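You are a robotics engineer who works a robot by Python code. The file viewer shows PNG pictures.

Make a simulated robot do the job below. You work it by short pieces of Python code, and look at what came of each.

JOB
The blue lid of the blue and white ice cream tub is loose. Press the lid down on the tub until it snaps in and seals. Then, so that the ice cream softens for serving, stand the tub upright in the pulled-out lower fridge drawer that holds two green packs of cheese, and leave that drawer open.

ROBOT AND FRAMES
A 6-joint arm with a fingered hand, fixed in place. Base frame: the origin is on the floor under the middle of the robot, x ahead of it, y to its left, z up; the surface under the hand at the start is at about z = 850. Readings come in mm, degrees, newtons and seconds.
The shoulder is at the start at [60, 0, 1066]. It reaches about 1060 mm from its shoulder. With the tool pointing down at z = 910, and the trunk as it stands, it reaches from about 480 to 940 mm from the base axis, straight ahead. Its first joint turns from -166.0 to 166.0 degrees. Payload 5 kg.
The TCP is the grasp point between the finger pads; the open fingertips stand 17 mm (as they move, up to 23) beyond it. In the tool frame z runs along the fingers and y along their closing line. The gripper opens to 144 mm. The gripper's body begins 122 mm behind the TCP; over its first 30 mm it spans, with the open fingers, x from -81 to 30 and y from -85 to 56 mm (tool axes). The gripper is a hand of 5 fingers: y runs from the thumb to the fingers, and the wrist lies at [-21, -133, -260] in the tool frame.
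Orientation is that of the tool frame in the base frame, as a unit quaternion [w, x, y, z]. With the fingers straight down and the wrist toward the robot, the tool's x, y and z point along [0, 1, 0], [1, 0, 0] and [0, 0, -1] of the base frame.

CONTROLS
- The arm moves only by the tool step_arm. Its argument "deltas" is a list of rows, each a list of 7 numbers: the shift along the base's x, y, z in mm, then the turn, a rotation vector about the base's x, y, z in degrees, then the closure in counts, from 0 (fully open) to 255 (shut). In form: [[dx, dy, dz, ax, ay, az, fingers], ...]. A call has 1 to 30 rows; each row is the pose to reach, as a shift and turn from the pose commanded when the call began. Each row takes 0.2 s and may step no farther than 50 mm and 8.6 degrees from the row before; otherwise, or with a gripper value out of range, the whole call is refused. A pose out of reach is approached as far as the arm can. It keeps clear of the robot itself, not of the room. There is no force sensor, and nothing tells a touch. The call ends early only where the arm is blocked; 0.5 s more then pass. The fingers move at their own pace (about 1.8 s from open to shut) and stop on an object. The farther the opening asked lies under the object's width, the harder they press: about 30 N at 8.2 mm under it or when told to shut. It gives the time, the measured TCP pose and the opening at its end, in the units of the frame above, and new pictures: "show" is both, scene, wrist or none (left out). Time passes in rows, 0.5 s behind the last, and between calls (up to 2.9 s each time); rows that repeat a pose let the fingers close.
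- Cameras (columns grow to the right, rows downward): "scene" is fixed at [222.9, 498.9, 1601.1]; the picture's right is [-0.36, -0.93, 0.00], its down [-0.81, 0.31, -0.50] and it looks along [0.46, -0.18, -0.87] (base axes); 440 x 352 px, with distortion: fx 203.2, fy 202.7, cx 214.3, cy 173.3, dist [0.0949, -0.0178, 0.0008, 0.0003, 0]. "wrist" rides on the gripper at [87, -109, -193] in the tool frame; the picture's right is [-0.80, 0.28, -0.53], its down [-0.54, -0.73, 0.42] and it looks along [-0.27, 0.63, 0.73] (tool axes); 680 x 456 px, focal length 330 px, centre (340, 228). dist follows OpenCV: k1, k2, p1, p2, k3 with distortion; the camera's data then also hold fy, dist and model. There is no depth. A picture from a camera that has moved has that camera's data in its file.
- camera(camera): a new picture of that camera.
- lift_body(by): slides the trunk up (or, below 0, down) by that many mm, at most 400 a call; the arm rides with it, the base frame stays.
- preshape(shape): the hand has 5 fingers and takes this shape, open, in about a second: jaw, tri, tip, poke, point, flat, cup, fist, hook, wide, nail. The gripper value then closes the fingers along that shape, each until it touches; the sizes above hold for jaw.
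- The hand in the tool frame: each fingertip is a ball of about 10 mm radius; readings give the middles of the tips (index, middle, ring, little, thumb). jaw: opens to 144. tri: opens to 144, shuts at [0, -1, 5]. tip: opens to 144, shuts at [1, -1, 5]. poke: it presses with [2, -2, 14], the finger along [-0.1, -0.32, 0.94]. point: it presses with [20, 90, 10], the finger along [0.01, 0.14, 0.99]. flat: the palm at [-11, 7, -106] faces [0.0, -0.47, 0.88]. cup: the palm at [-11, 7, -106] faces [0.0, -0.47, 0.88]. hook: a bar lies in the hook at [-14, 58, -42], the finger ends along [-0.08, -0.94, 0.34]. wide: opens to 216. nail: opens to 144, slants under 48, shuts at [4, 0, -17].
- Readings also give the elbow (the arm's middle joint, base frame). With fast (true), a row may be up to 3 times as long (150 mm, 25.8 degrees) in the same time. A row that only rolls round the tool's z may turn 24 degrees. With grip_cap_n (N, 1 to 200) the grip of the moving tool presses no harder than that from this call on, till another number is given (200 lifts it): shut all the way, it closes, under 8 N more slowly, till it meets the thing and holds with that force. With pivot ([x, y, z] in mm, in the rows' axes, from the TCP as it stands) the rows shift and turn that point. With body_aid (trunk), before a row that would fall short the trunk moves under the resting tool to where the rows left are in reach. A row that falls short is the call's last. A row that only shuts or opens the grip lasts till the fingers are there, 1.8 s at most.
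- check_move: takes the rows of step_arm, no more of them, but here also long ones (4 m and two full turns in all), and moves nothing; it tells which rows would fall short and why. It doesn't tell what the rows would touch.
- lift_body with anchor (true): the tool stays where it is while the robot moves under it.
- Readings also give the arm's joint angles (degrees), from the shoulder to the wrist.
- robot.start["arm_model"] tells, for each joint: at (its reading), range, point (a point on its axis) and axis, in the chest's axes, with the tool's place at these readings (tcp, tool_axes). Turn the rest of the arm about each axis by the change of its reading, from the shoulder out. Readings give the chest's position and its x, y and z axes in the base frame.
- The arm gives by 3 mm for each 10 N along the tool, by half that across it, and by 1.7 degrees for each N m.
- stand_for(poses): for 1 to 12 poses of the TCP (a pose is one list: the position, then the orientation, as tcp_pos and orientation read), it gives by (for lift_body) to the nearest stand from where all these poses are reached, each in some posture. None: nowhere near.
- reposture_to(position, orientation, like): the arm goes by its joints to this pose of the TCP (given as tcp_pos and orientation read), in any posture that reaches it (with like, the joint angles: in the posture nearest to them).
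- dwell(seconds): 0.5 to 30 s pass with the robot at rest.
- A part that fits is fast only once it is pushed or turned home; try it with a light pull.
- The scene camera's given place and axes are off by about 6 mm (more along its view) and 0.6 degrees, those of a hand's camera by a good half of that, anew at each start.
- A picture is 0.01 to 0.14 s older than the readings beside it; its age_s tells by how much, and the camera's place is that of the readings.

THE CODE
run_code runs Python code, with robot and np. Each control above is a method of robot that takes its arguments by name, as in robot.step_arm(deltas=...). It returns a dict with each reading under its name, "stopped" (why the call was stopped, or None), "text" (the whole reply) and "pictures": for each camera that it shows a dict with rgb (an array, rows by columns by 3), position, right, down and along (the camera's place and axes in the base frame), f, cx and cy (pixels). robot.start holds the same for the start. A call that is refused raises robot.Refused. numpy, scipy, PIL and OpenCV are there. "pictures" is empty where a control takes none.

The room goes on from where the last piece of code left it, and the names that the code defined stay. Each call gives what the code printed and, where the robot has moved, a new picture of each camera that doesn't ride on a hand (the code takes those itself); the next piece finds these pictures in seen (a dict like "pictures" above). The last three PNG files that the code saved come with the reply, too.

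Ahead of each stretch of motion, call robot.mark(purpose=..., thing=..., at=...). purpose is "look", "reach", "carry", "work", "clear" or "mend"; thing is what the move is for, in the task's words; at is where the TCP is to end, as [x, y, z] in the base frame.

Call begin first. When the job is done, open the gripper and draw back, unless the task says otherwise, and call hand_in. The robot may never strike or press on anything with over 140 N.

Request:
begin()

```text
The code runs in /workdir/runs/start0.
clock: 0.0
tcp_pos: [542.6, 110.7, 1125.2]
orientation: [0.0, 0.708, 0.707, -0.001]
gripper_width: 144.0
shape: jaw
fingertips: [[9.1, 80.6, 5.1], [-16.1, 81.8, 6.5], [-38.8, 83.2, -0.5], [-61.1, 79.9, -26.4], [0.7, -82.9, 2.7]]
joint angles: [-14.5, -14.7, 0.0, 114.8, -26.0, 51.9, 6.8]
elbow: [10.9, -12.7, 1419.3]
trunk travel left (down, up): [-475.0, 115.0]
chest position: [-0.3, 0.6, 1066.5]
chest axes: [[1.0, 0.0, -0.0004], [0.0, 1.0, -0.0006], [0.0004, 0.0006, 1.0]]
at 0 s; pictures: scene
```

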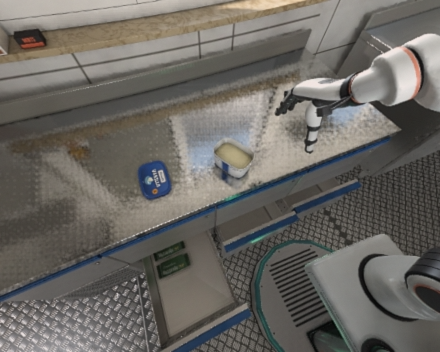

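```python
import numpy as np, cv2, json
from PIL import Image
print(robot.start.keys())
print(robot.start['text'])
print(robot.start['arm_model'])
s=robot.camera(camera='scene'); w=robot.camera(camera='wrist')
S=s['pictures']['scene']; W=w['pictures']['wrist']
for P in (S,W):
    print({k:v for k,v in P.items() if k!='rgb'})
def save(rgb,name,scale=3,box=None):
    im=Image.fromarray(np.asarray(rgb).astype(np.uint8))
    if box: im=im.crop(box)
    im=im.resize((int(im.width*scale),int(im.height*scale)),Image.LANCZOS); im.save(name)
save(S['rgb'],'s.png',3); save(W['rgb'],'w.png',2)
```

```text
dict_keys(['stopped', 'text', 'clock', 'tcp_pos', 'orientation', 'gripper_width', 'shape', 'fingertips', 'joint angles', 'elbow', 'trunk travel left (down, up)', 'chest position', 'chest axes', 'pictures', 'arm_model'])
clock: 0.0
tcp_pos: [542.6, 110.7, 1125.2]
orientation: [0.0, 0.708, 0.707, -0.001]
gripper_width: 144.0
shape: jaw
fingertips: [[9.1, 80.6, 5.1], [-16.1, 81.8, 6.5], [-38.8, 83.2, -0.5], [-61.1, 79.9, -26.4], [0.7, -82.9, 2.7]]
joint angles: [-14.5, -14.7, 0.0, 114.8, -26.0, 51.9, 6.8]
elbow: [10.9, -12.7, 1419.3]
trunk travel left (down, up): [-475.0, 115.0]
chest position: [-0.3, 0.6, 1066.5]
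chest axes: [[1.0, 0.0, -0.0004], [0.0, 1.0, -0.0006], [0.0004, 0.0006, 1.0]]
{'at': [-14.46, -14.72, 0.0, 114.76, -26.0, 51.87, 6.83], 'range': [[-164.0, 164.0], [-84.0, 118.0], [0.0, 0.0], [2.0, 147.0], [-164.0, 164.0], [-164.0, 164.0], [-172.0, 172.0]], 'point': [[59.6, -0.5, -171.4], [59.5, -0.6, 0.3], [33.4, -7.4, 102.9], [9.0, -13.9, 352.3], [140.8, 20.1, 368.0], [406.8, 88.8, 319.6], [448.9, 88.8, 263.7]], 'axis': [[0.0004, 0.0006, -1.0], [-0.2498, 0.9683, 0.0005], [0.0, 0.0, 0.0], [-0.2498, 0.9683, 0.0005], [0.9536, 0.2461, -0.1737], [0.2186, 0.8604, -0.4604], [0.6022, 0.0011, -0.7984]], 'slides': [False, False, False, False, False, False, False], 'tcp': [540.2, 110.4, 59.4], 'tool_axes': [[-0.0003, 1.0, 0.0011], [1.0, 0.0003, 0.0004], [0.0004, 0.0011, -1.0]]}
{'position': array([ 222.9,  498.9, 1601.1]), 'right': array([-0.3627, -0.9319,  0.    ]), 'down': array([-0.8084,  0.3147, -0.4974]), 'along': array([ 0.4635, -0.1804, -0.8675]), 'f': 203.2, 'cx': 214.3, 'cy': 173.3, 'fy': 202.7, 'dist': array([ 0.0949, -0.0178,  0.0008,  0.0003,  0.    ]), 'model': 'radial', 'age_s': 0.083}
{'position': array([ 431.6,  200.1, 1316.9]), 'right': array([ 0.2853, -0.7958,  0.5341]), 'down': array([-0.7241, -0.5442, -0.4238]), 'along': array([ 0.628 , -0.2659, -0.7315]), 'f': 330.2, 'cx': 340.0, 'cy': 228.0, 'age_s': 0.087}
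at 0 s; pictures: s.png, w.png
```

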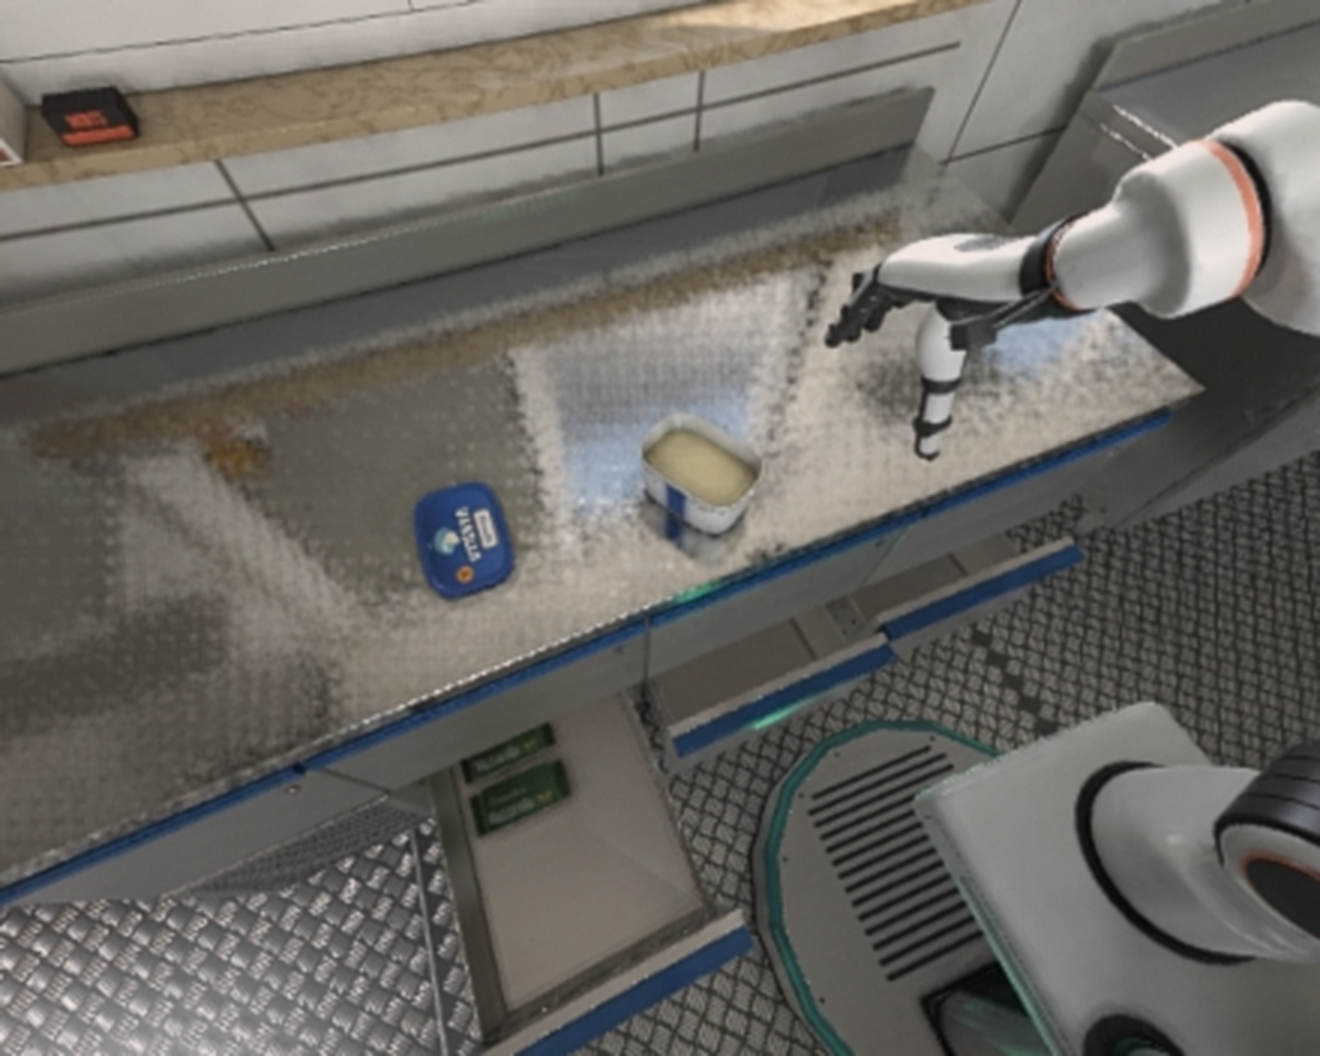

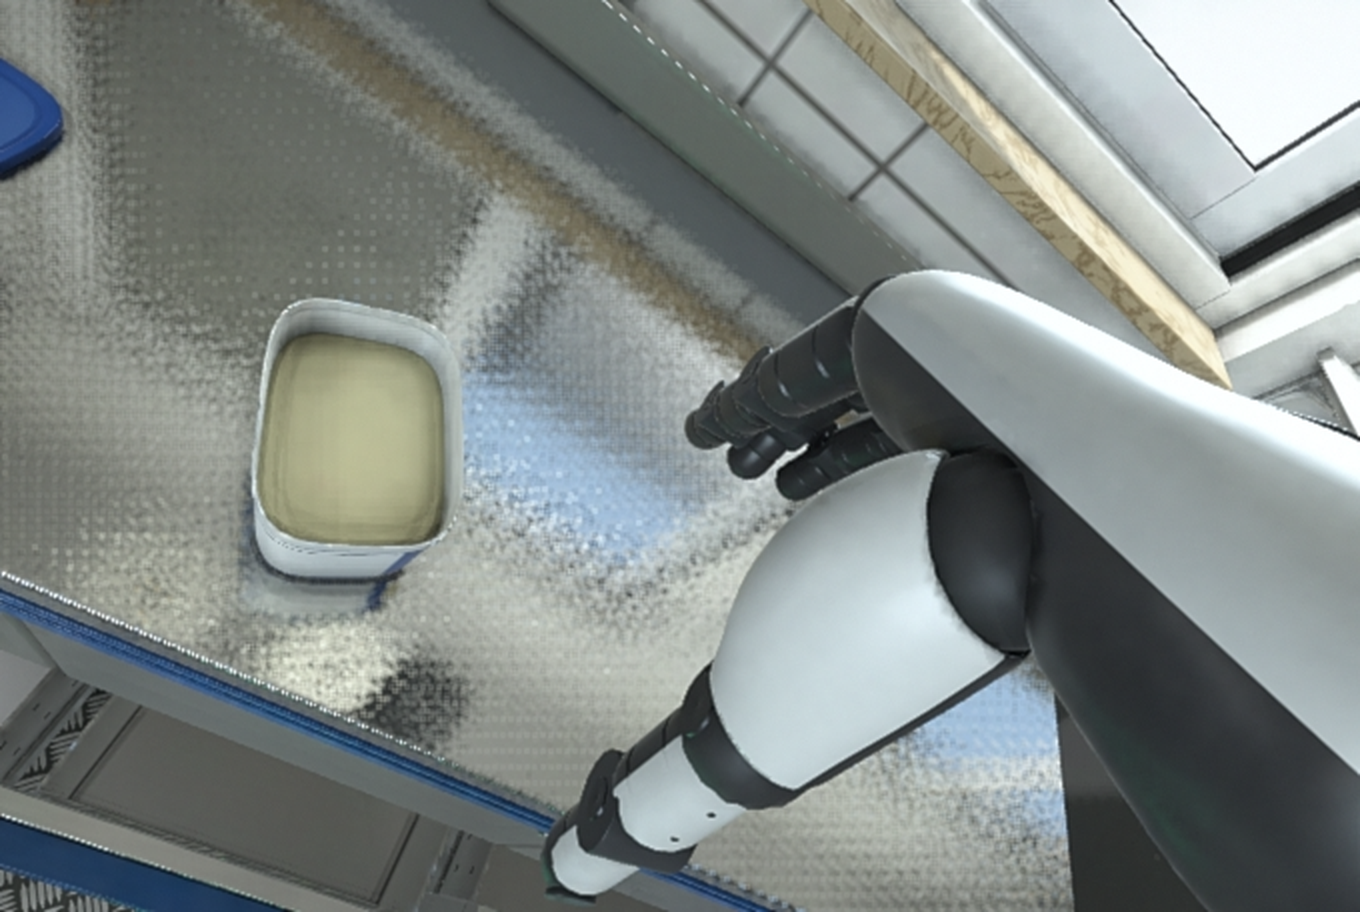

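```python
from scipy.spatial.transform import Rotation as R
from scipy.optimize import least_squares
from PIL import ImageDraw
def ray(P,u,v):
    fy=P.get('fy',P['f'])
    if 'dist' in P:
        K=np.array([[P['f'],0,P['cx']],[0,fy,P['cy']],[0,0,1]])
        x,y=cv2.undistortPointsIter(np.array([[[u,v]]],float),K,np.array(P['dist']),None,None,(3,100,1e-9))[0,0]
    else: x,y=(u-P['cx'])/P['f'],(v-P['cy'])/fy
    d=x*np.array(P['right'])+y*np.array(P['down'])+np.array(P['along'])
    return d/np.linalg.norm(d)
def onz(P,u,v,z):
    d=ray(P,u,v); o=np.array(P['position']); return o+d*(z-o[2])/d[2]
def proj(P,X):
    X=np.atleast_2d(np.array(X,float))-P['position']
    z=X@P['along']; x=X@P['right']/z; y=X@P['down']/z
    if 'dist' in P:
        k1,k2,p1,p2,k3=P['dist']; r2=x*x+y*y; f=1+k1*r2+k2*r2**2+k3*r2**3
        x,y=x*f+2*p1*x*y+p2*(r2+2*x*x), y*f+p1*(r2+2*y*y)+2*p2*x*y
    return np.stack([P['cx']+P['f']*x,P['cy']+P.get('fy',P['f'])*y],1)
def tri(obs):
    A=np.zeros((3,3));b=np.zeros(3)
    for P,u,v in obs:
        d=ray(P,u,v);M=np.eye(3)-np.outer(d,d);A+=M;b+=M@P['position']
    X=np.linalg.solve(A,b)
    return X,[np.round(proj(P,X)[0]-[u,v],1) for P,u,v in obs]
def zoom(P,name,box,scale,polys=(),grid=10,gain=1):
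    im=Image.fromarray(np.clip(np.asarray(P['rgb']).astype(float)*gain,0,255).astype(np.uint8)).crop(box)
    im=im.resize((int(im.width*scale),int(im.height*scale)),Image.BICUBIC); d=ImageDraw.Draw(im)
    # pixel-centre convention: index i is at (i+0.5)*scale
    if grid:
        for u in range((box[0]//grid+1)*grid,box[2],grid):
            x=(u-box[0]+.5)*scale; d.line([x,0,x,8],fill='red'); d.text((x-8,9),str(u),fill='yellow')
        for v in range((box[1]//grid+1)*grid,box[3],grid):
            y=(v-box[1]+.5)*scale; d.line([0,y,8,y],fill='red'); d.text((10,y-5),str(v),fill='yellow')
    for pts,col in polys:
        uv=(proj(P,pts)-box[:2]+.5)*scale
        for p in uv: d.ellipse([p[0]-1,p[1]-1,p[0]+1,p[1]+1],fill=col)
    im.save(name)
zoom(S,'a.png',(130,130,265,210),10)
zoom(W,'b.png',(100,130,260,310),6)
zoom(S,'c.png',(130,200,310,352),6,gain=1.4)
```

```text
at 0 s; pictures: a.png, b.png, c.png
```

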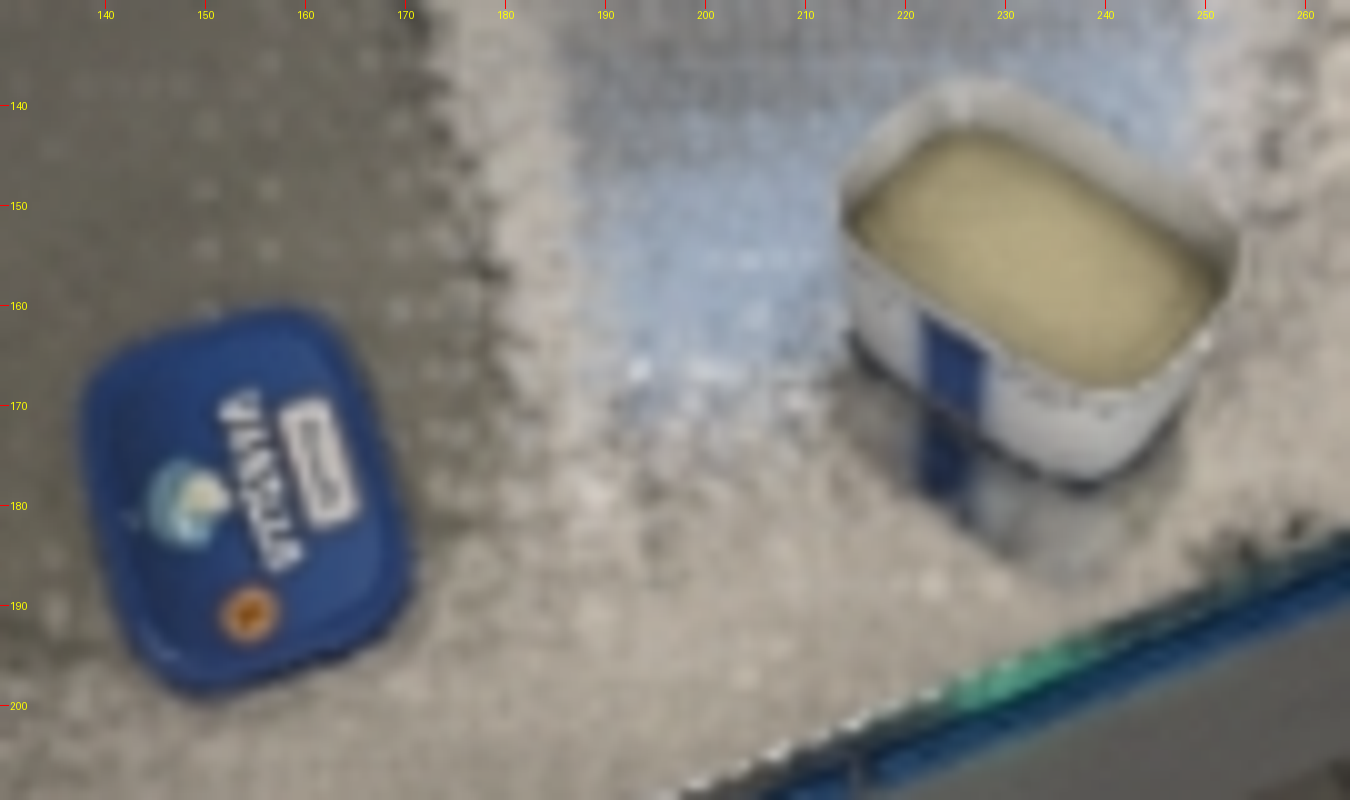

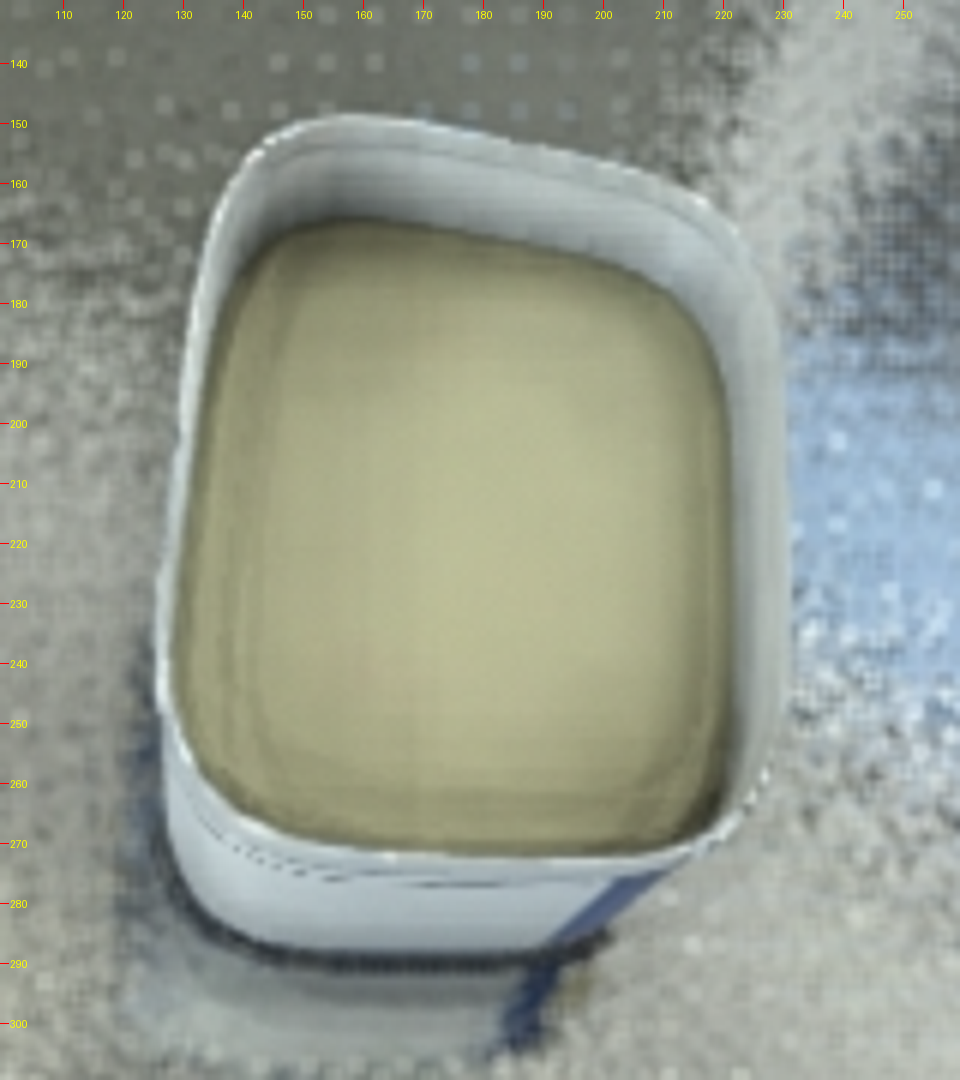

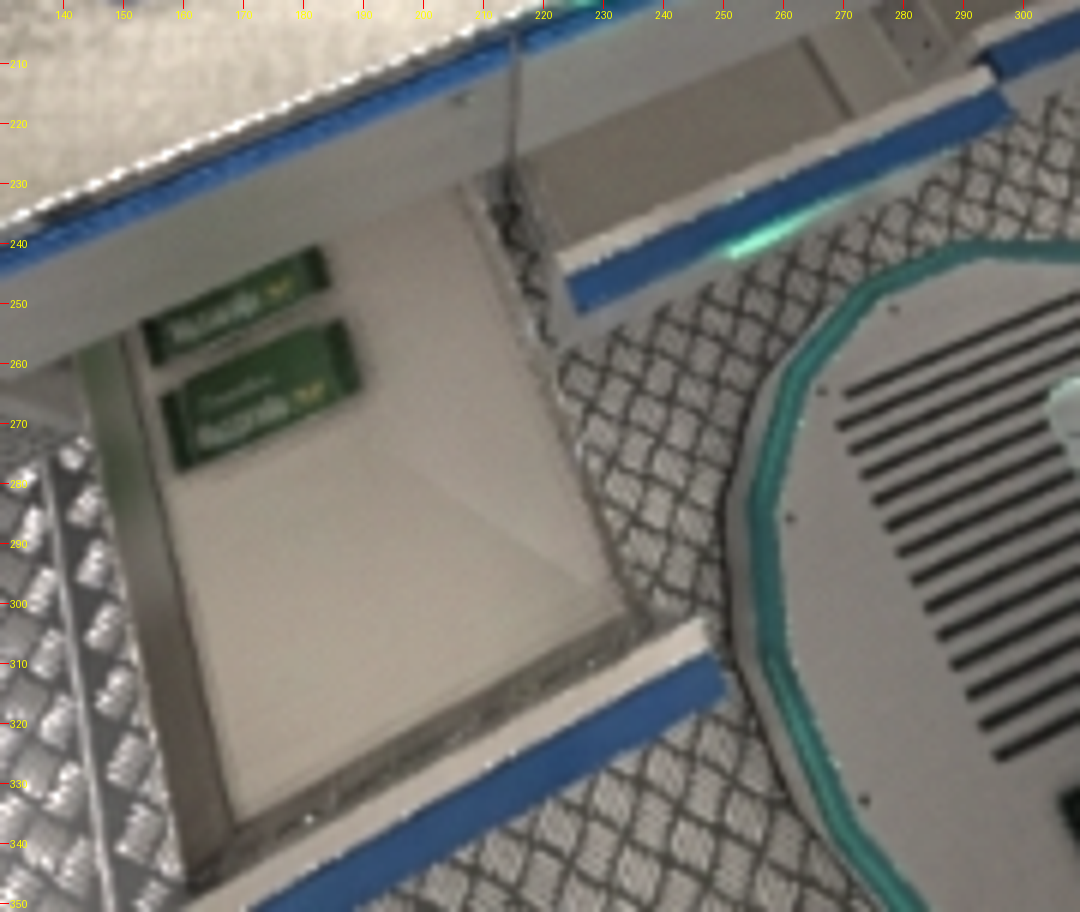

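```python
def zp(pts,box,scale): return np.array(pts,float)/scale+np.array(box[:2])-.5
rimW=zp([(350,115),(420,120),(500,138),(600,160),(680,187),(730,222),(770,290),(785,380),(790,500),(787,640),(777,740),(755,800),(720,835),(660,853),(560,858),(440,858),(330,850),(250,827),(195,782),(163,715),(158,640),(168,540),(181,420),(192,310),(210,225),(245,160),(290,126)],(100,130),6)
rimS=zp([(970,78),(1020,85),(1100,130),(1180,178),(1230,220),(1243,255),(1228,305),(1190,355),(1145,388),(1100,392),(1050,375),(980,338),(920,303),(865,262),(840,220),(845,180),(880,135),(925,95)],(130,130),10)
lidS=zp([(290,305),(330,318),(360,365),(390,450),(412,530),(415,590),(390,635),(330,665),(260,688),(200,698),(160,685),(125,640),(98,550),(80,460),(80,400),(105,358),(160,330),(220,313)],(130,130),10)
def sd(p,cx,cy,yaw,a,b,n):
    c,s=np.cos(np.radians(yaw)),np.sin(np.radians(yaw))
    x=np.abs((p[:,0]-cx)*c+(p[:,1]-cy)*s)+1e-9; y=np.abs(-(p[:,0]-cx)*s+(p[:,1]-cy)*c)+1e-9
    F=((x/a)**n+(y/b)**n)**(1/n)
    g=np.hypot((x/a/F)**(n-1)/a,(y/b/F)**(n-1)/b)
    return (F-1)/g
def outline(cx,cy,yaw,a,b,n,z,N=120):
    t=np.linspace(0,2*np.pi,N,endpoint=False); r=(np.abs(np.cos(t)/a)**n+np.abs(np.sin(t)/b)**n)**(-1/n)
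    t2=t+np.radians(yaw); return np.stack([cx+r*np.cos(t2),cy+r*np.sin(t2),np.full(N,z)],1)
def bp(P,uv,z): return np.array([onz(P,u,v,z) for u,v in uv])
def fit(P,uv,z,yaw0):
    p=bp(P,uv,z); r=least_squares(lambda q:sd(p,*q),[*p.mean(0)[:2],yaw0,70,50,4]); return np.round(r.x,1),np.round(np.std(r.fun),2)
for z in (900,910,920,930,940):
    print(z,fit(W,rimW,z,30),fit(S,rimS,z,30))
for z in (850,856,862): print('lid',z,fit(S,lidS,z,0))
```

```text
900 (array([665.3, 262.6,  30.1,  89.2,  61.1,   4.1]), np.float64(0.36)) (array([663.1, 240.9,  30.7,  83.6,  59.9,   3.5]), np.float64(0.86))
910 (array([659.6, 261.1,  30.1,  87.1,  59.7,   4.1]), np.float64(0.35)) (array([656.8, 244.6,  30.7,  82.4,  59.1,   3.5]), np.float64(0.85))
920 (array([654. , 259.6,  30.1,  84.9,  58.2,   4.1]), np.float64(0.34)) (array([650.5, 248.3,  30.7,  81.3,  58.2,   3.5]), np.float64(0.84))
930 (array([648.4, 258.1,  30.1,  82.8,  56.7,   4.1]), np.float64(0.33)) (array([644.2, 252. ,  30.7,  80.1,  57.4,   3.5]), np.float64(0.83))
940 (array([642.8, 256.6,  30.1,  80.7,  55.3,   4.1]), np.float64(0.32)) (array([638. , 255.7,  30.7,  78.9,  56.5,   3.5]), np.float64(0.82))
lid 850 (array([ 6.924e+02,  5.859e+02, -1.000e-01,  9.060e+01,  6.080e+01,
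        3.700e+00]), np.float64(0.53))
lid 856 (array([ 6.887e+02,  5.852e+02, -1.000e-01,  8.990e+01,  6.030e+01,
        3.700e+00]), np.float64(0.52))
lid 862 (array([ 6.849e+02,  5.845e+02, -1.000e-01,  8.920e+01,  5.990e+01,
        3.700e+00]), np.float64(0.52))
at 0 s; pictures: none, as the robot has not moved
```

```python
np.set_printoptions(suppress=True,precision=1,linewidth=160)
zoom(W,'a.png',(0,15,70,105),10,gain=1.3)
zoom(W,'b.png',(0,270,300,456),4.5,grid=20,gain=1.3)
def Rtool(yaw): # tool y along heading yaw, z down
    y=np.array([np.cos(np.radians(yaw)),np.sin(np.radians(yaw)),0]); z=np.array([0,0,-1.]); return R.from_matrix(np.stack([np.cross(y,z),y,z],1))
def quat(r): q=r.as_quat(); return [q[3],q[0],q[1],q[2]]
def rq(q): return R.from_quat([q[1],q[2],q[3],q[0]])
for p,y in (([687,585,870],90),([687,585,960],90),([650,258,945],120),([650,258,945],-60),([350,550,450],90),([350,550,450],45),([350,550,450],120),([350,550,450],0)):
    print(p,y,robot.stand_for(poses=[p+quat(Rtool(y))])['text'])
print(robot.check_move(deltas=[[145,475,-150,0,0,90,0],[145,475,-255,0,0,90,0],[145,475,-130,0,0,90,0],[108,148,-130,0,0,120,0],[108,148,-190,0,0,120,0]])['text'])
for uv in ((215,202),(133,235),(265,183),(398,130)): print(onz(S,*uv,850))
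for uv in ((2,287),(200,378),(290,420)): print(onz(W,*uv,850))
```

```text
[687, 585, 870] 90 by: None
[687, 585, 960] 90 by: None
[650, 258, 945] 120 by: 100.0
[650, 258, 945] -60 by: 100.0
[350, 550, 450] 90 by: -100.0
[350, 550, 450] 45 by: 0.0
[350, 550, 450] 120 by: -200.0
[350, 550, 450] 0 by: -100.0
would fall short: row 1, 2, 3, 4 (row 1: the arm is stretched; short by 40.0 mm and 7.0 degrees; another posture of the arm reaches the last pose; with body_aid the robot looks for a place from which the rows are in reach)
fingertips at the last pose, as now bent (base frame): [[600.0, 325.0, 930.0], [622.0, 338.0, 929.0], [641.0, 350.0, 935.0], [662.0, 359.0, 961.0], [690.0, 187.0, 932.0]]
[501.7 387.5 850. ]
[492.8 704.6 850. ]
[505.4 164.7 850. ]
[ 534.2 -516.   850. ]
[502.8 355.8 850. ]
[503.9 128.8 850. ]
[503.8  -3.6 850. ]
at 0 s; pictures: scene, a.png, b.png
```

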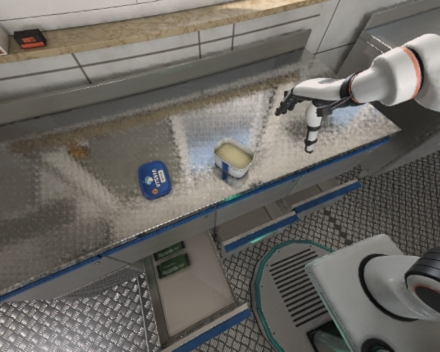

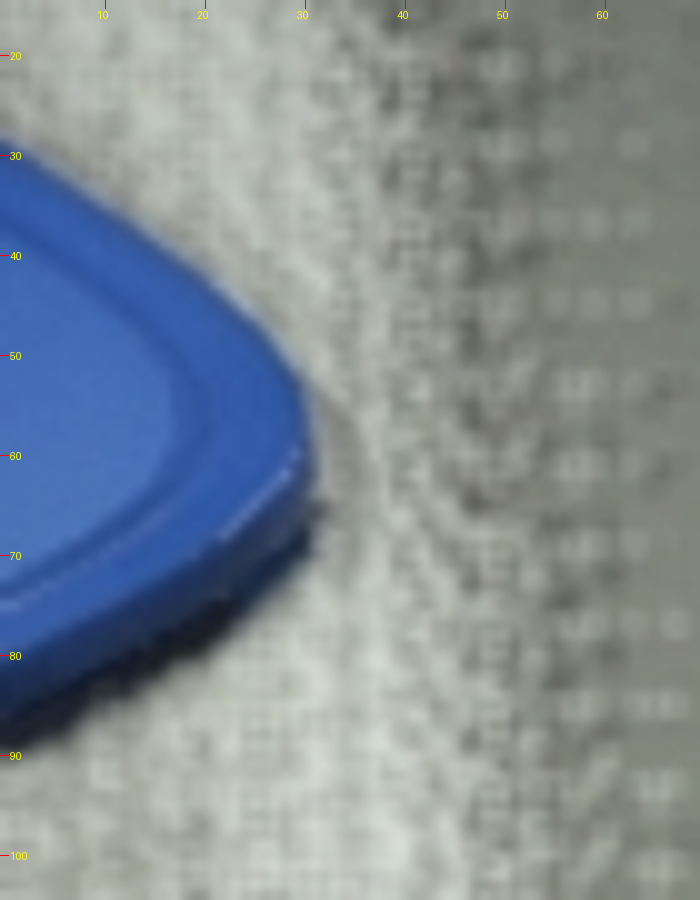

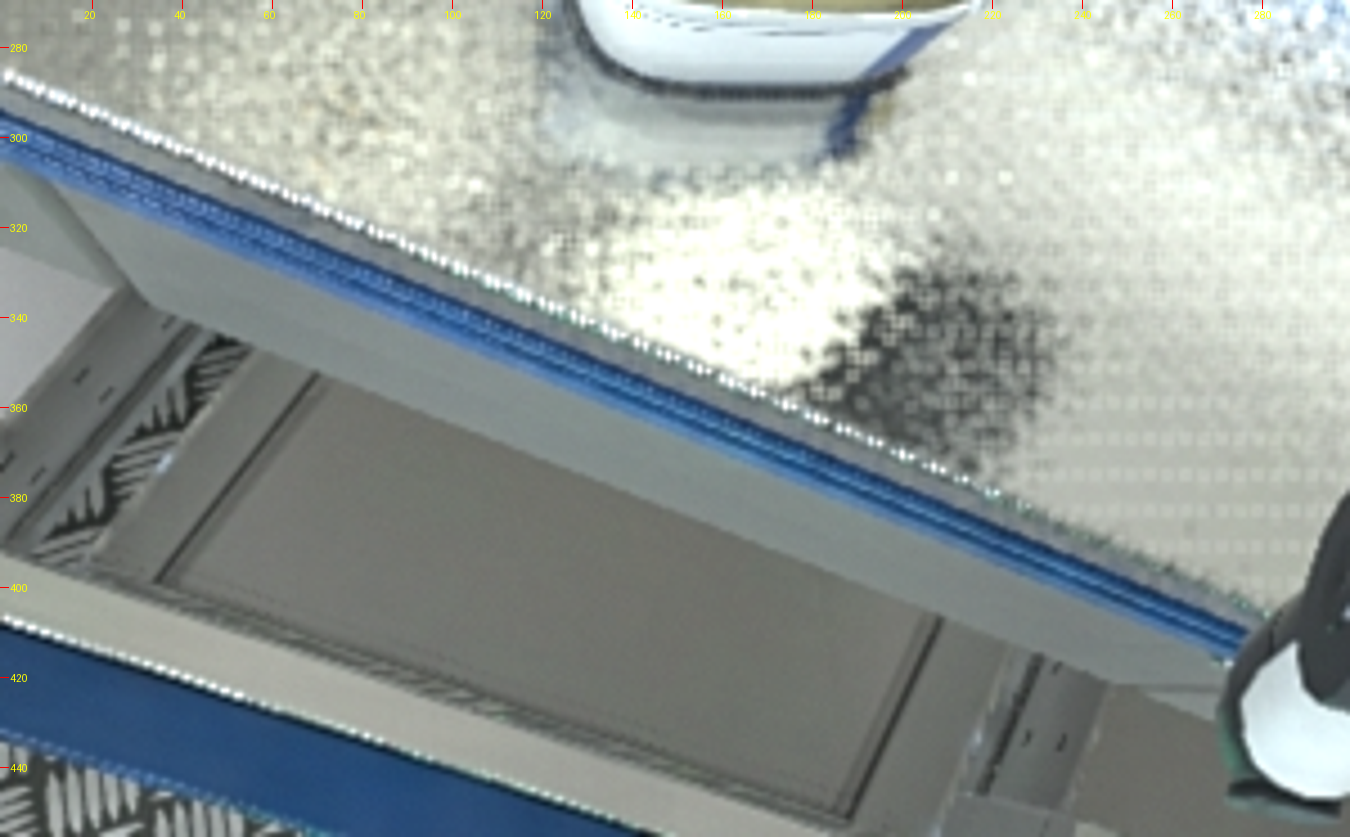

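```python
AM=robot.start['arm_model']
q0=np.array(AM['at']); PT=np.array(AM['point']); AX=np.array(AM['axis']); RG=np.array(AM['range'])
TCP0=np.array(AM['tcp']); TA0=np.array(AM['tool_axes']).T
act=[0,1,3,4,5,6]
def fk(q,chest_z=1066.5,full=False):
    Rm=np.eye(3); t=np.zeros(3); pts=[]
    for i in range(7):
        pts.append(Rm@PT[i]+t)
        if i==2: continue
        Ri=R.from_rotvec(AX[i]/np.linalg.norm(AX[i])*np.radians(q[i]-q0[i])).as_matrix()
        t=t+Rm@(PT[i]-Ri@PT[i]); Rm=Rm@Ri
    off=np.array([2.4,0.3,chest_z-0.7])
    p=Rm@TCP0+t+off; r=R.from_matrix(Rm@TA0)
    return (p,r,np.array(pts)+off) if full else (p,r)
def ik(p,r,qs,cz=1066.5):
    def f(x):
        q=np.zeros(7); q[act]=x; pp,rr=fk(q,cz); return np.r_[pp-p,(rr*r.inv()).as_rotvec()*300]
    x0=np.clip(np.array(qs)[act],RG[act,0]+.01,RG[act,1]-.01)
    s=least_squares(f,x0,bounds=(RG[act,0],RG[act,1])); q=np.zeros(7); q[act]=s.x
    return q,np.linalg.norm(s.fun)
def path_ik(wps,qs,cz=1066.5,n=8,verbose=True):
    from scipy.spatial.transform import Slerp
    q=np.array(qs,float); p,r=fk(q,cz)
    for P,Rr in wps:
        sl=Slerp([0,1],R.concatenate([r,Rr])); worst=0; dq=0
        for t in np.linspace(0,1,n+1)[1:]:
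            qn,e=ik(p+(np.array(P)-p)*t,sl(t),q,cz); worst=max(worst,e); dq=max(dq,np.abs(qn-q).max()); q=qn
        p,r=np.array(P,float),Rr
        if verbose:
            pts=fk(q,cz,True)[2]; print(np.array(P,float),'q',q,'err',round(worst,1),'dq',round(dq),'elbow',pts[3],'wrist',pts[5])
    return q
def lean(yaw,ly=0,lx=0): return Rtool(yaw)*R.from_euler('yx',[ly,lx],degrees=True)
print(lean(90,-7).as_matrix())
for ly in (-5,-7,-9):
    print(ly); path_ik([([600,400,1050],lean(60,ly)),([670,575,940],lean(90,ly)),([682,585,870],lean(90,ly,-1)),([660,540,980],lean(95,ly)),([650,258,980],lean(120,ly)),([650,258,940],lean(120,ly))],q0)
print(onz(W,20,69,862),proj(W,[onz(W,20,69,862)-[0,0,k] for k in (6,12,18)]))
```

```text
[[-1.   0.   0.1]
 [ 0.   1.  -0. ]
 [-0.1  0.  -1. ]]
-5
[ 600.  400. 1050.] q [-31.3  17.9   0.   88.7   8.6  46.6 -54.5] err 0.0 dq 9 elbow [ 186.6   75.2 1390.7] wrist [ 532.1  285.3 1311.2]
[670. 575. 940.] q [-36.1  66.3   0.   25.2   8.2  76.  -84.2] err 0.0 dq 18 elbow [ 336.4  199.6 1172.7] wrist [ 668.6  441.7 1201.2]
[682. 585. 870.] q [-35.9  74.8   0.   19.7  11.3  72.4 -85.2] err 0.0 dq 2 elbow [ 346.8  205.6 1121.5] wrist [ 680.6  447.2 1128.8]
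[660. 540. 980.] q [-33.8  58.    0.   34.7   9.8  79.5 -92.9] err 0.0 dq 5 elbow [ 328.3  178.  1220.6] wrist [ 670.3  407.1 1241.2]
[650. 258. 980.] q [ -12.3   41.1    0.    63.5    4.7  102.5 -147.8] err 0.0 dq 8 elbow [ 318.    55.2 1306.9] wrist [ 715.5  141.9 1241.1]
[650. 258. 940.] q [ -12.3   42.7    0.    66.6    7.3   97.5 -148.4] err 0.0 dq 1 elbow [ 324.5   56.6 1299.4] wrist [ 715.5  141.9 1201.1]
-7
[ 600.  400. 1050.] q [-32.1  17.2   0.   89.7   6.6  44.8 -52.7] err 0.0 dq 9 elbow [ 182.1   75.  1392.5] wrist [ 524.2  289.8 1311. ]
[670. 575. 940.] q [-36.5  62.3   0.   32.6  10.   70.5 -84.5] err 0.0 dq 14 elbow [ 328.2  196.6 1196.2] wrist [ 659.5  441.7 1201. ]
[682. 585. 870.] q [-36.3  69.5   0.   29.6  14.1  65.7 -86.1] err 0.0 dq 1 elbow [ 339.9  203.7 1153.8] wrist [ 671.5  447.2 1128.6]
[660. 540. 980.] q [-34.2  55.    0.   39.9  11.3  75.  -93.3] err 0.0 dq 3 elbow [ 320.2  174.8 1237.1] wrist [ 661.2  406.3 1241. ]
[650. 258. 980.] q [ -12.    39.4    0.    66.4    6.8   99.5 -148.6] err 0.0 dq 7 elbow [ 311.1   52.6 1314.6] wrist [ 707.6  137.3 1240.9]
[650. 258. 940.] q [ -12.    41.1    0.    69.3    9.3   94.7 -149.4] err 0.0 dq 1 elbow [ 318.1   54.1 1306.9] wrist [ 707.6  137.3 1200.9]
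-9
[ 600.  400. 1050.] q [-33.   16.6   0.   90.6   4.5  42.9 -50.7] err 0.0 dq 9 elbow [ 177.8   74.7 1394.1] wrist [ 516.4  294.4 1310.4]
[670. 575. 940.] q [-36.9  59.3   0.   37.9  11.3  65.9 -84.8] err 0.0 dq 12 elbow [ 321.1  194.3 1213.1] wrist [ 650.4  441.7 1200.4]
[682. 585. 870.] q [-36.7  66.2   0.   35.6  15.8  60.7 -86.8] err 0.0 dq 1 elbow [ 334.   202.4 1173.4] wrist [ 662.4  447.2 1128.1]
[660. 540. 980.] q [-34.5  52.5   0.   44.4  12.6  70.8 -93.6] err 0.0 dq 2 elbow [ 312.7  172.  1250.6] wrist [ 652.1  405.5 1240.4]
[650. 258. 980.] q [ -11.8   37.8    0.    69.1    8.8   96.7 -149.6] err 0.0 dq 8 elbow [ 304.3   50.1 1321.7] wrist [ 699.8  132.7 1240.4]
[650. 258. 940.] q [ -11.8   39.6    0.    71.9   11.4   92.  -150.5] err 0.0 dq 1 elbow [ 311.9   51.7 1313.9] wrist [ 699.8  132.7 1200.4]
[736.4 534.1 862. ] [[20.8 72.5]
 [21.6 75.9]
 [22.4 79.2]]
at 0 s; pictures: none, as the robot has not moved
```

```python
from scipy.spatial.transform import Slerp, RotationSpline
from scipy.interpolate import CubicSpline, PchipInterpolator
CMD={'p':np.array(robot.start['tcp_pos'],float),'r':rq(robot.start['orientation']),'g':0}
LOG=[]; PICS={'S0':S,'W0':W}
def plan(wps,v=40,w=7.5,ease=True,nmin=1):
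    # wps: list of (pos,rot,grip); smooth path, rows limited to v mm and w degrees
    P=np.array([CMD['p']]+[np.array(x[0],float) for x in wps]); Rs=R.concatenate([CMD['r']]+[x[1] for x in wps]); G=np.array([CMD['g']]+[x[2] for x in wps],float)
    seg=[max(np.linalg.norm(P[i+1]-P[i])/v,np.degrees((Rs[i+1]*Rs[i].inv()).magnitude())/w,1e-3) for i in range(len(wps))]
    T=np.r_[0,np.cumsum(seg)]; fp=PchipInterpolator(T,P); sl=Slerp(T,Rs)
    n=max(int(np.ceil(T[-1]+(1 if ease else 0))),nmin)
    while True:
        inc=np.ones(n)
        if ease and n>=3: inc[0]=.55; inc[-1]=.45
        t=np.minimum(np.cumsum(inc)/inc.sum()*T[-1],T[-1])
        ps=fp(t); rs=sl(t); gs=np.interp(t,T,G)
        pp=np.vstack([CMD['p'],ps]); rr=R.concatenate([CMD['r'],rs])
        if np.linalg.norm(np.diff(pp,axis=0),axis=1).max()<49.5 and np.degrees((rr[1:]*rr[:-1].inv()).magnitude()).max()<8.5: break
        n+=1
    return [(ps[i],rs[i],gs[i]) for i in range(n)]
def torows(pl): return [[*map(float,p-CMD['p']),*map(float,np.degrees((r*CMD['r'].inv()).as_rotvec())),int(round(g))] for p,r,g in pl]
def report(o):
    global LAST
    LAST=o; r=rq(o['orientation'])
    print('t',o['clock'],'stopped',o['stopped'],'tcp',o['tcp_pos'],'err',np.array(o['tcp_pos'])-CMD['p'],'rot err',np.degrees((r*CMD['r'].inv()).as_rotvec()),'w',o['gripper_width'],'q',o['joint angles'],'chest',o['chest position'])
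    print(' tips tool',o['fingertips']); print(' tips base',(r.apply(np.array(o['fingertips']))+o['tcp_pos']).round(1).tolist())
def run(pl,name=None,**kw):
    o=robot.step_arm(deltas=torows(pl),show='both',**kw)
    CMD['p'],CMD['r'],CMD['g']=np.array(pl[-1][0],float),pl[-1][1],int(round(pl[-1][2]))
    report(o); LOG.append(o)
    if o['stopped'] or 'short' in o['text']: print(o['text'])
    if name:
        for k,c in (('W','wrist'),('S','scene')):
            P=robot.camera(camera=c)['pictures'][c]; P['read']=o; PICS[k+name]=P
    return o
def go(wps,name=None,v=40,w=7.5,ease=True,nmin=1,**kw): return run(plan(wps,v,w,ease,nmin),name,**kw)
def chk(wps,**k): print(robot.check_move(deltas=torows(plan(wps,**k)))['text'])
chk([([615,430,1020],lean(65,-6),0),([675,580,930],lean(90,-7),0),([688,592,870],lean(90,-7,-1),0)])
robot.mark(purpose='reach',thing='blue lid',at=[688,592,870])
o=robot.preshape(shape='tri'); report(o)
go([([615,430,1020],lean(65,-6),0)],'1')
save(PICS['W1']['rgb'],'w.png',2)
```

```text
every row is in reach
fingertips at the last pose, as now bent (base frame): [[678.0, 673.0, 865.0], [703.0, 674.0, 867.0], [725.0, 675.0, 876.0], [743.0, 672.0, 904.0], [687.0, 509.0, 865.0]]
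t 0.9 stopped None tcp [541.6, 111.3, 1124.1] err [-1.   0.6 -1.1] rot err [-0.1 -0.1  0. ] w 143.3 q [-14.5, -14.7, 0.0, 114.7, -26.1, 52.0, 6.9] chest [-0.4, 0.6, 1066.5]
 tips tool [[12.2, 80.1, 4.6], [-11.8, 82.1, 6.1], [-35.6, -10.6, -75.9], [-51.5, -12.7, -80.1], [0.7, -82.9, 2.7]]
 tips base [[621.7, 123.4, 1119.5], [623.7, 99.4, 1118.0], [530.9, 75.9, 1200.1], [528.8, 60.0, 1204.3], [458.7, 112.1, 1121.4]]
t 4.0 stopped None tcp [614.8, 432.0, 1018.0] err [-0.2  2.  -2. ] rot err [0.2 0.1 0.1] w 143.2 q [-32.2, 24.1, 0.0, 84.3, 12.3, 45.6, -61.2] chest [0.2, 1.1, 1066.4]
 tips tool [[12.2, 80.1, 4.6], [-11.8, 82.1, 6.1], [-35.8, -9.5, -79.1], [-51.5, -12.1, -86.9], [0.7, -82.9, 2.7]]
 tips base [[637.9, 509.6, 1012.3], [660.5, 501.3, 1013.3], [635.7, 411.6, 1100.3], [648.1, 403.0, 1109.7], [579.6, 357.0, 1015.1]]
at 4 s; pictures: scene, w.png
```

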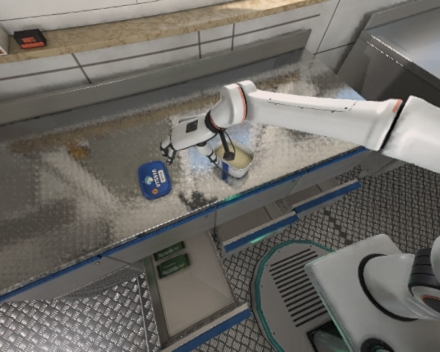

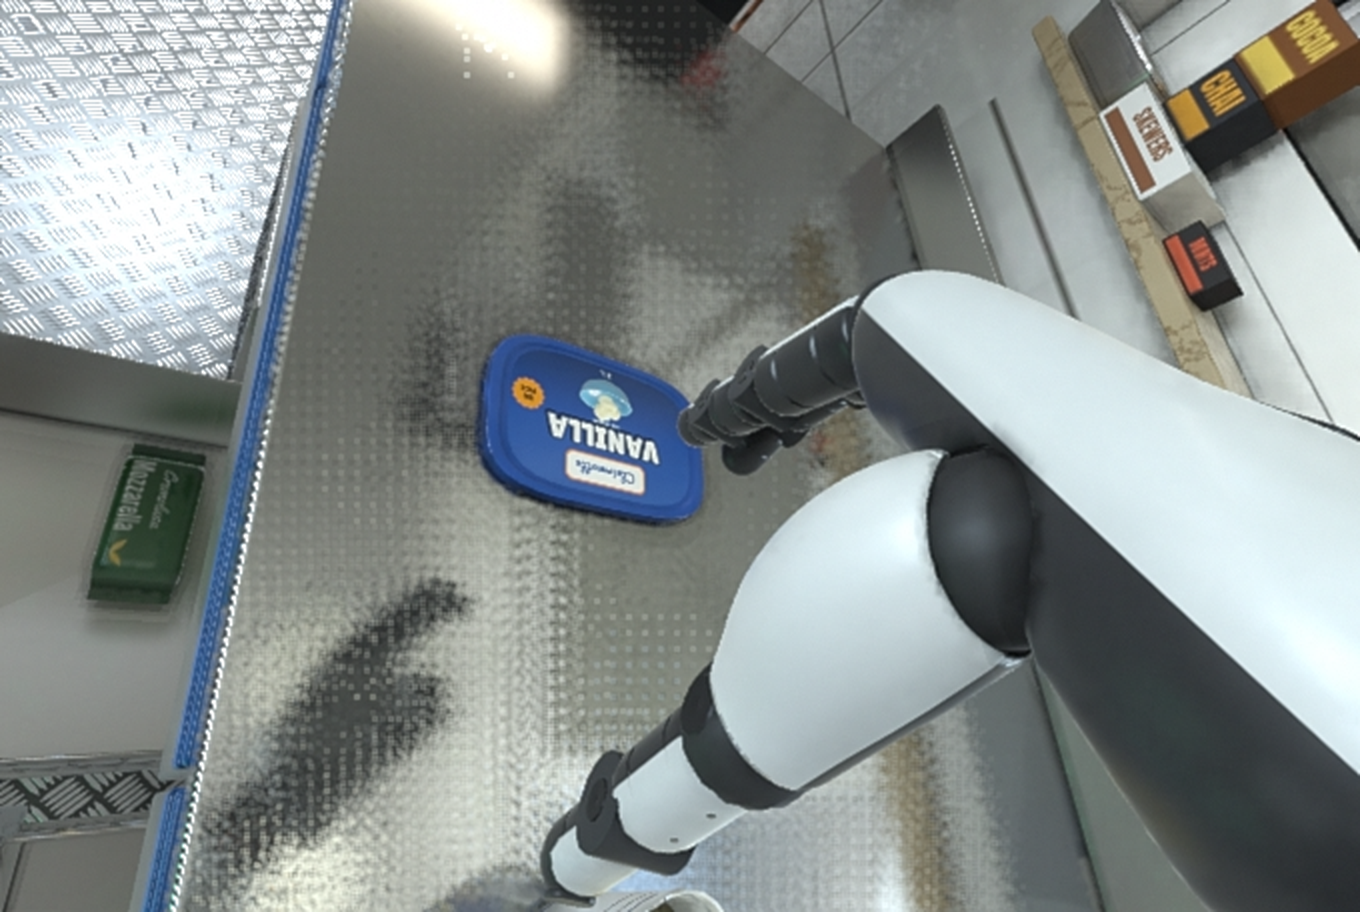

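```python
W1=PICS['W1']; print({k:v for k,v in W1.items() if k not in('rgb','read')})
zoom(W1,'a.png',(228,155,368,275),9,gain=1.2)
zoom(W1,'b.png',(0,150,140,456),3.5,grid=20,gain=1.5)
zoom(PICS['S1'],'c.png',(130,70,300,210),7)
```

```text
{'position': array([ 472.6,  376.9, 1200.6]), 'right': array([ 0.8, -0.1,  0.6]), 'down': array([ 0.2, -0.9, -0.4]), 'along': array([ 0.6,  0.4, -0.7]), 'f': 330.2, 'cx': 340.0, 'cy': 228.0, 'age_s': 0.084}
at 4 s; pictures: a.png, b.png, c.png
```

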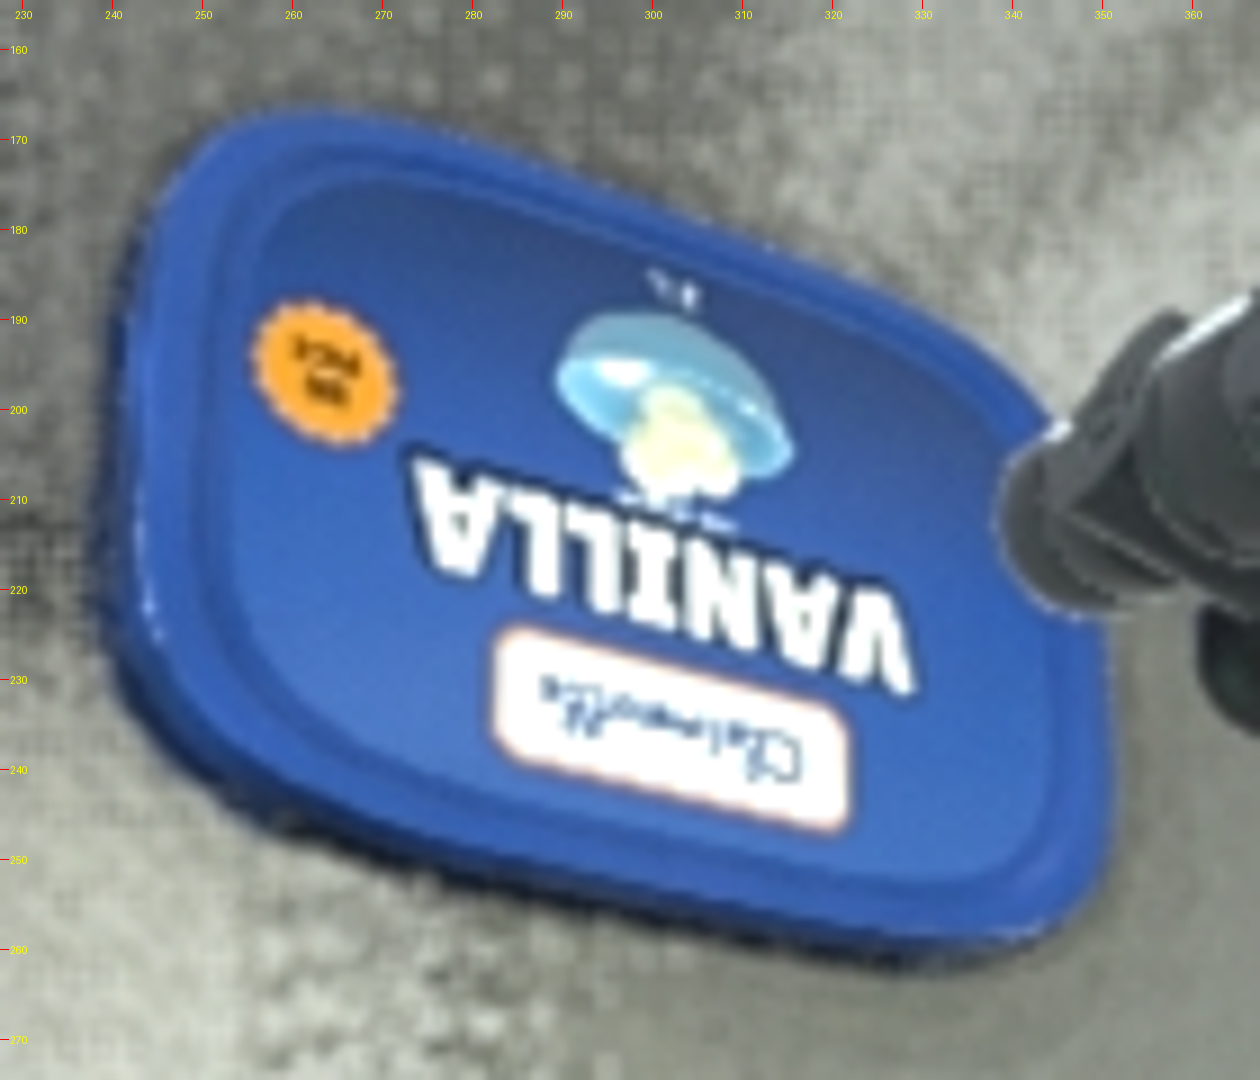

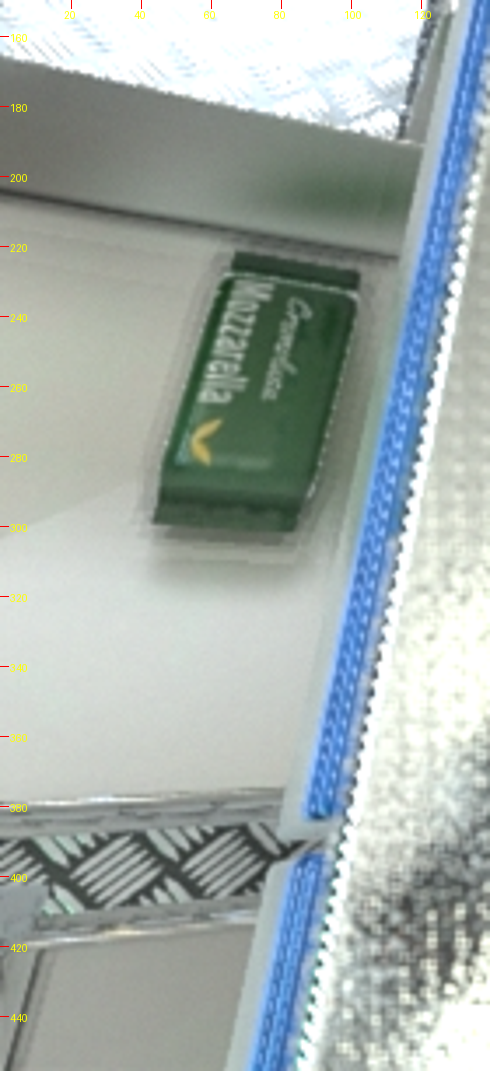

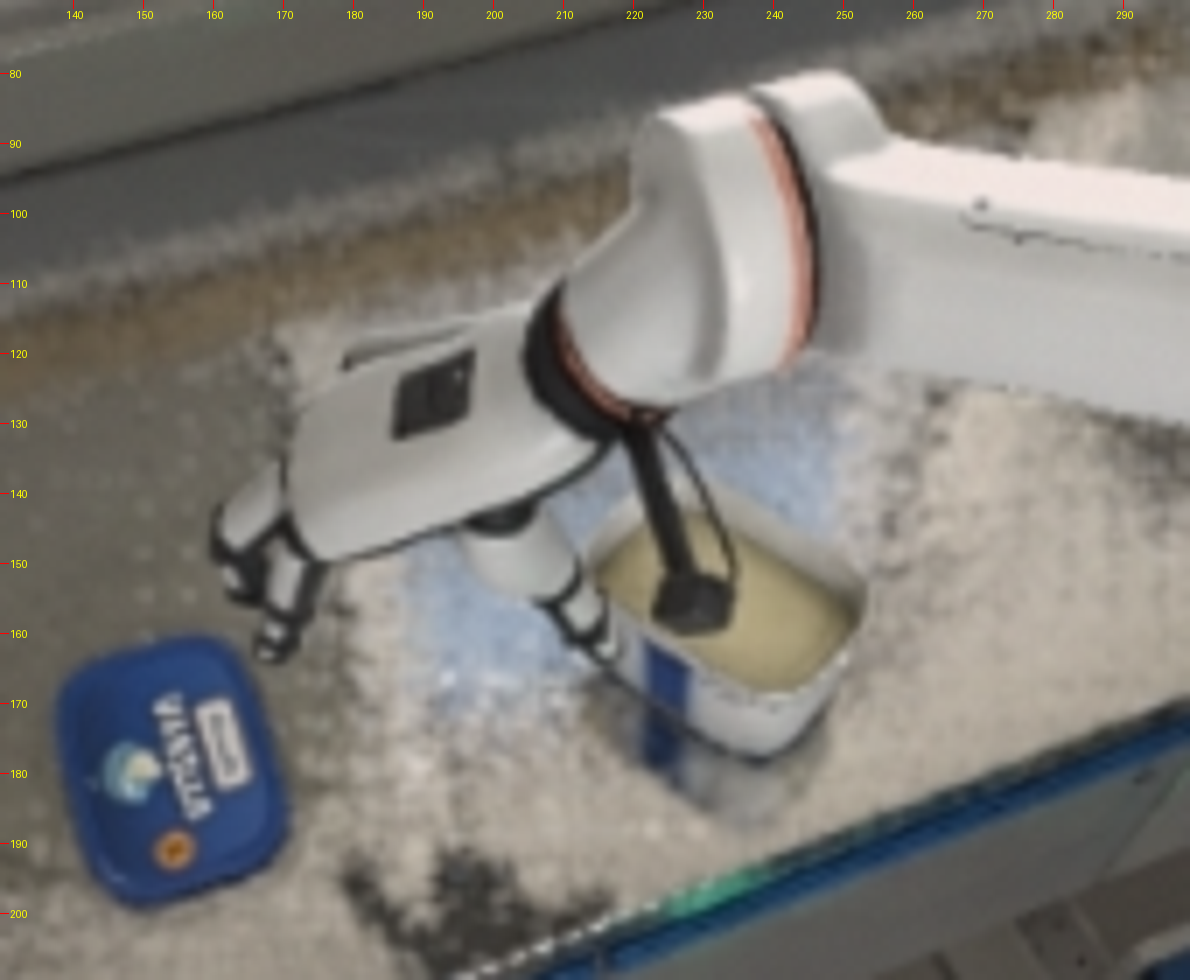

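```python
lidW1=zp([(320,107),(400,115),(500,145),(600,181),(700,216),(800,255),(900,298),(980,348),(1040,410),(1106,640),(1111,740),(1111,820),(1095,880),(1050,922),(990,939),(900,937),(800,924),(700,908),(600,888),(500,866),(400,838),(310,797),(230,740),(180,680),(150,610),(138,520),(135,420),(138,320),(150,230),(190,165),(250,120)],(228,155),9)
for z in (855,860,865): print(z,fit(W1,lidW1,z,0))
lidW0=zp([(5,135),(100,190),(200,262),(260,325),(298,385),(308,430),(295,465),(260,505),(220,538),(150,575),(80,610),(5,642)],(0,15),10)
for z in (855,860,865):
    q,_=fit(W1,lidW1,z,0); print(z,sd(bp(W,lidW0,z),*q))
def tipsb(o): return rq(o['orientation']).apply(np.array(o['fingertips']))+o['tcp_pos']
print(proj(W1,tipsb(LAST))); print(proj(PICS['S1'],tipsb(LAST))); print(proj(S,tipsb(robot.start)))
# skirt height: top edge point and projections below
X=onz(W1,*zp([(400,838)],(228,155),9)[0],860); print((proj(W1,[X-[0,0,k] for k in (0,5,10,15,20)])+.5-[228,155])*9)
# cheese pack corners
for a,b in (((234,253),(160,396)),((155,522),(178,473)),((296,532),(361,388)),((234,253),(178,473)),((155,522),(361,388)),((296,532),(343,316)),((360,271),(160,396))):
    print(tri([(W1,*zp([a],(0,150),3.5)[0]),(S,*zp([b],(130,200),6)[0])]))
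```

```text
855 (array([689.9, 593. ,   0.2,  86.6,  60.6,   3.5]), np.float64(0.47))
860 (array([686.8, 589.8,   0.2,  85.3,  59.7,   3.5]), np.float64(0.47))
865 (array([683.6, 586.7,   0.2,  84.1,  58.8,   3.5]), np.float64(0.46))
855 [ 3.5  4.5  4.1  2.5  1.3  0.6 -0.7 -2.3 -3.2 -4.8 -5.6 -6.4]
860 [ 4.1  5.1  4.8  3.4  2.5  1.9  0.7 -0.9 -1.8 -3.4 -4.2 -5. ]
865 [ 4.7  5.8  5.6  4.4  3.7  3.3  2.1  0.6 -0.3 -1.9 -2.7 -3.5]
[[349.1 212. ]
 [370.2 226.3]
 [460.7 305.7]
 [492.9 320.5]
 [288.7 427. ]]
[[167.6 161.9]
 [168.1 156. ]
 [192.6 137.8]
 [193.6 132.2]
 [215.1 161.3]]
[[278.4 110.8]
 [285.  108.8]
 [291.7 104.8]
 [301.4  96.9]
 [310.3 147.1]]
[[400.  838. ]
 [382.8 849.9]
 [365.9 861.6]
 [349.2 873.1]
 [332.9 884.5]]
(array([431.7, 717.8, 414.2]), [array([12.1, -7.8]), array([4.5, 1.6])])
(array([409.9, 689.8, 172. ]), [array([ 14.8, -38.1]), array([15.5, -5.4])])
(array([465.9, 616.9,  -8.4]), [array([-9.5,  5.2]), array([-2.9, -1.8])])
(array([406.8, 769.5, 238.7]), [array([ 1.2, -0.6]), array([0.4, 0.2])])
(array([411.6, 583.3, 235.8]), [array([ 1.2, -0.9]), array([0.4, 0.1])])
(array([482.5, 581.5, 241. ]), [array([ 0.5, -0.3]), array([0.2, 0.1])])
(array([478.3, 770.7, 244.9]), [array([ 0.9, -0.4]), array([0.3, 0.2])])
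at 4 s; pictures: none, as the robot has not moved
```

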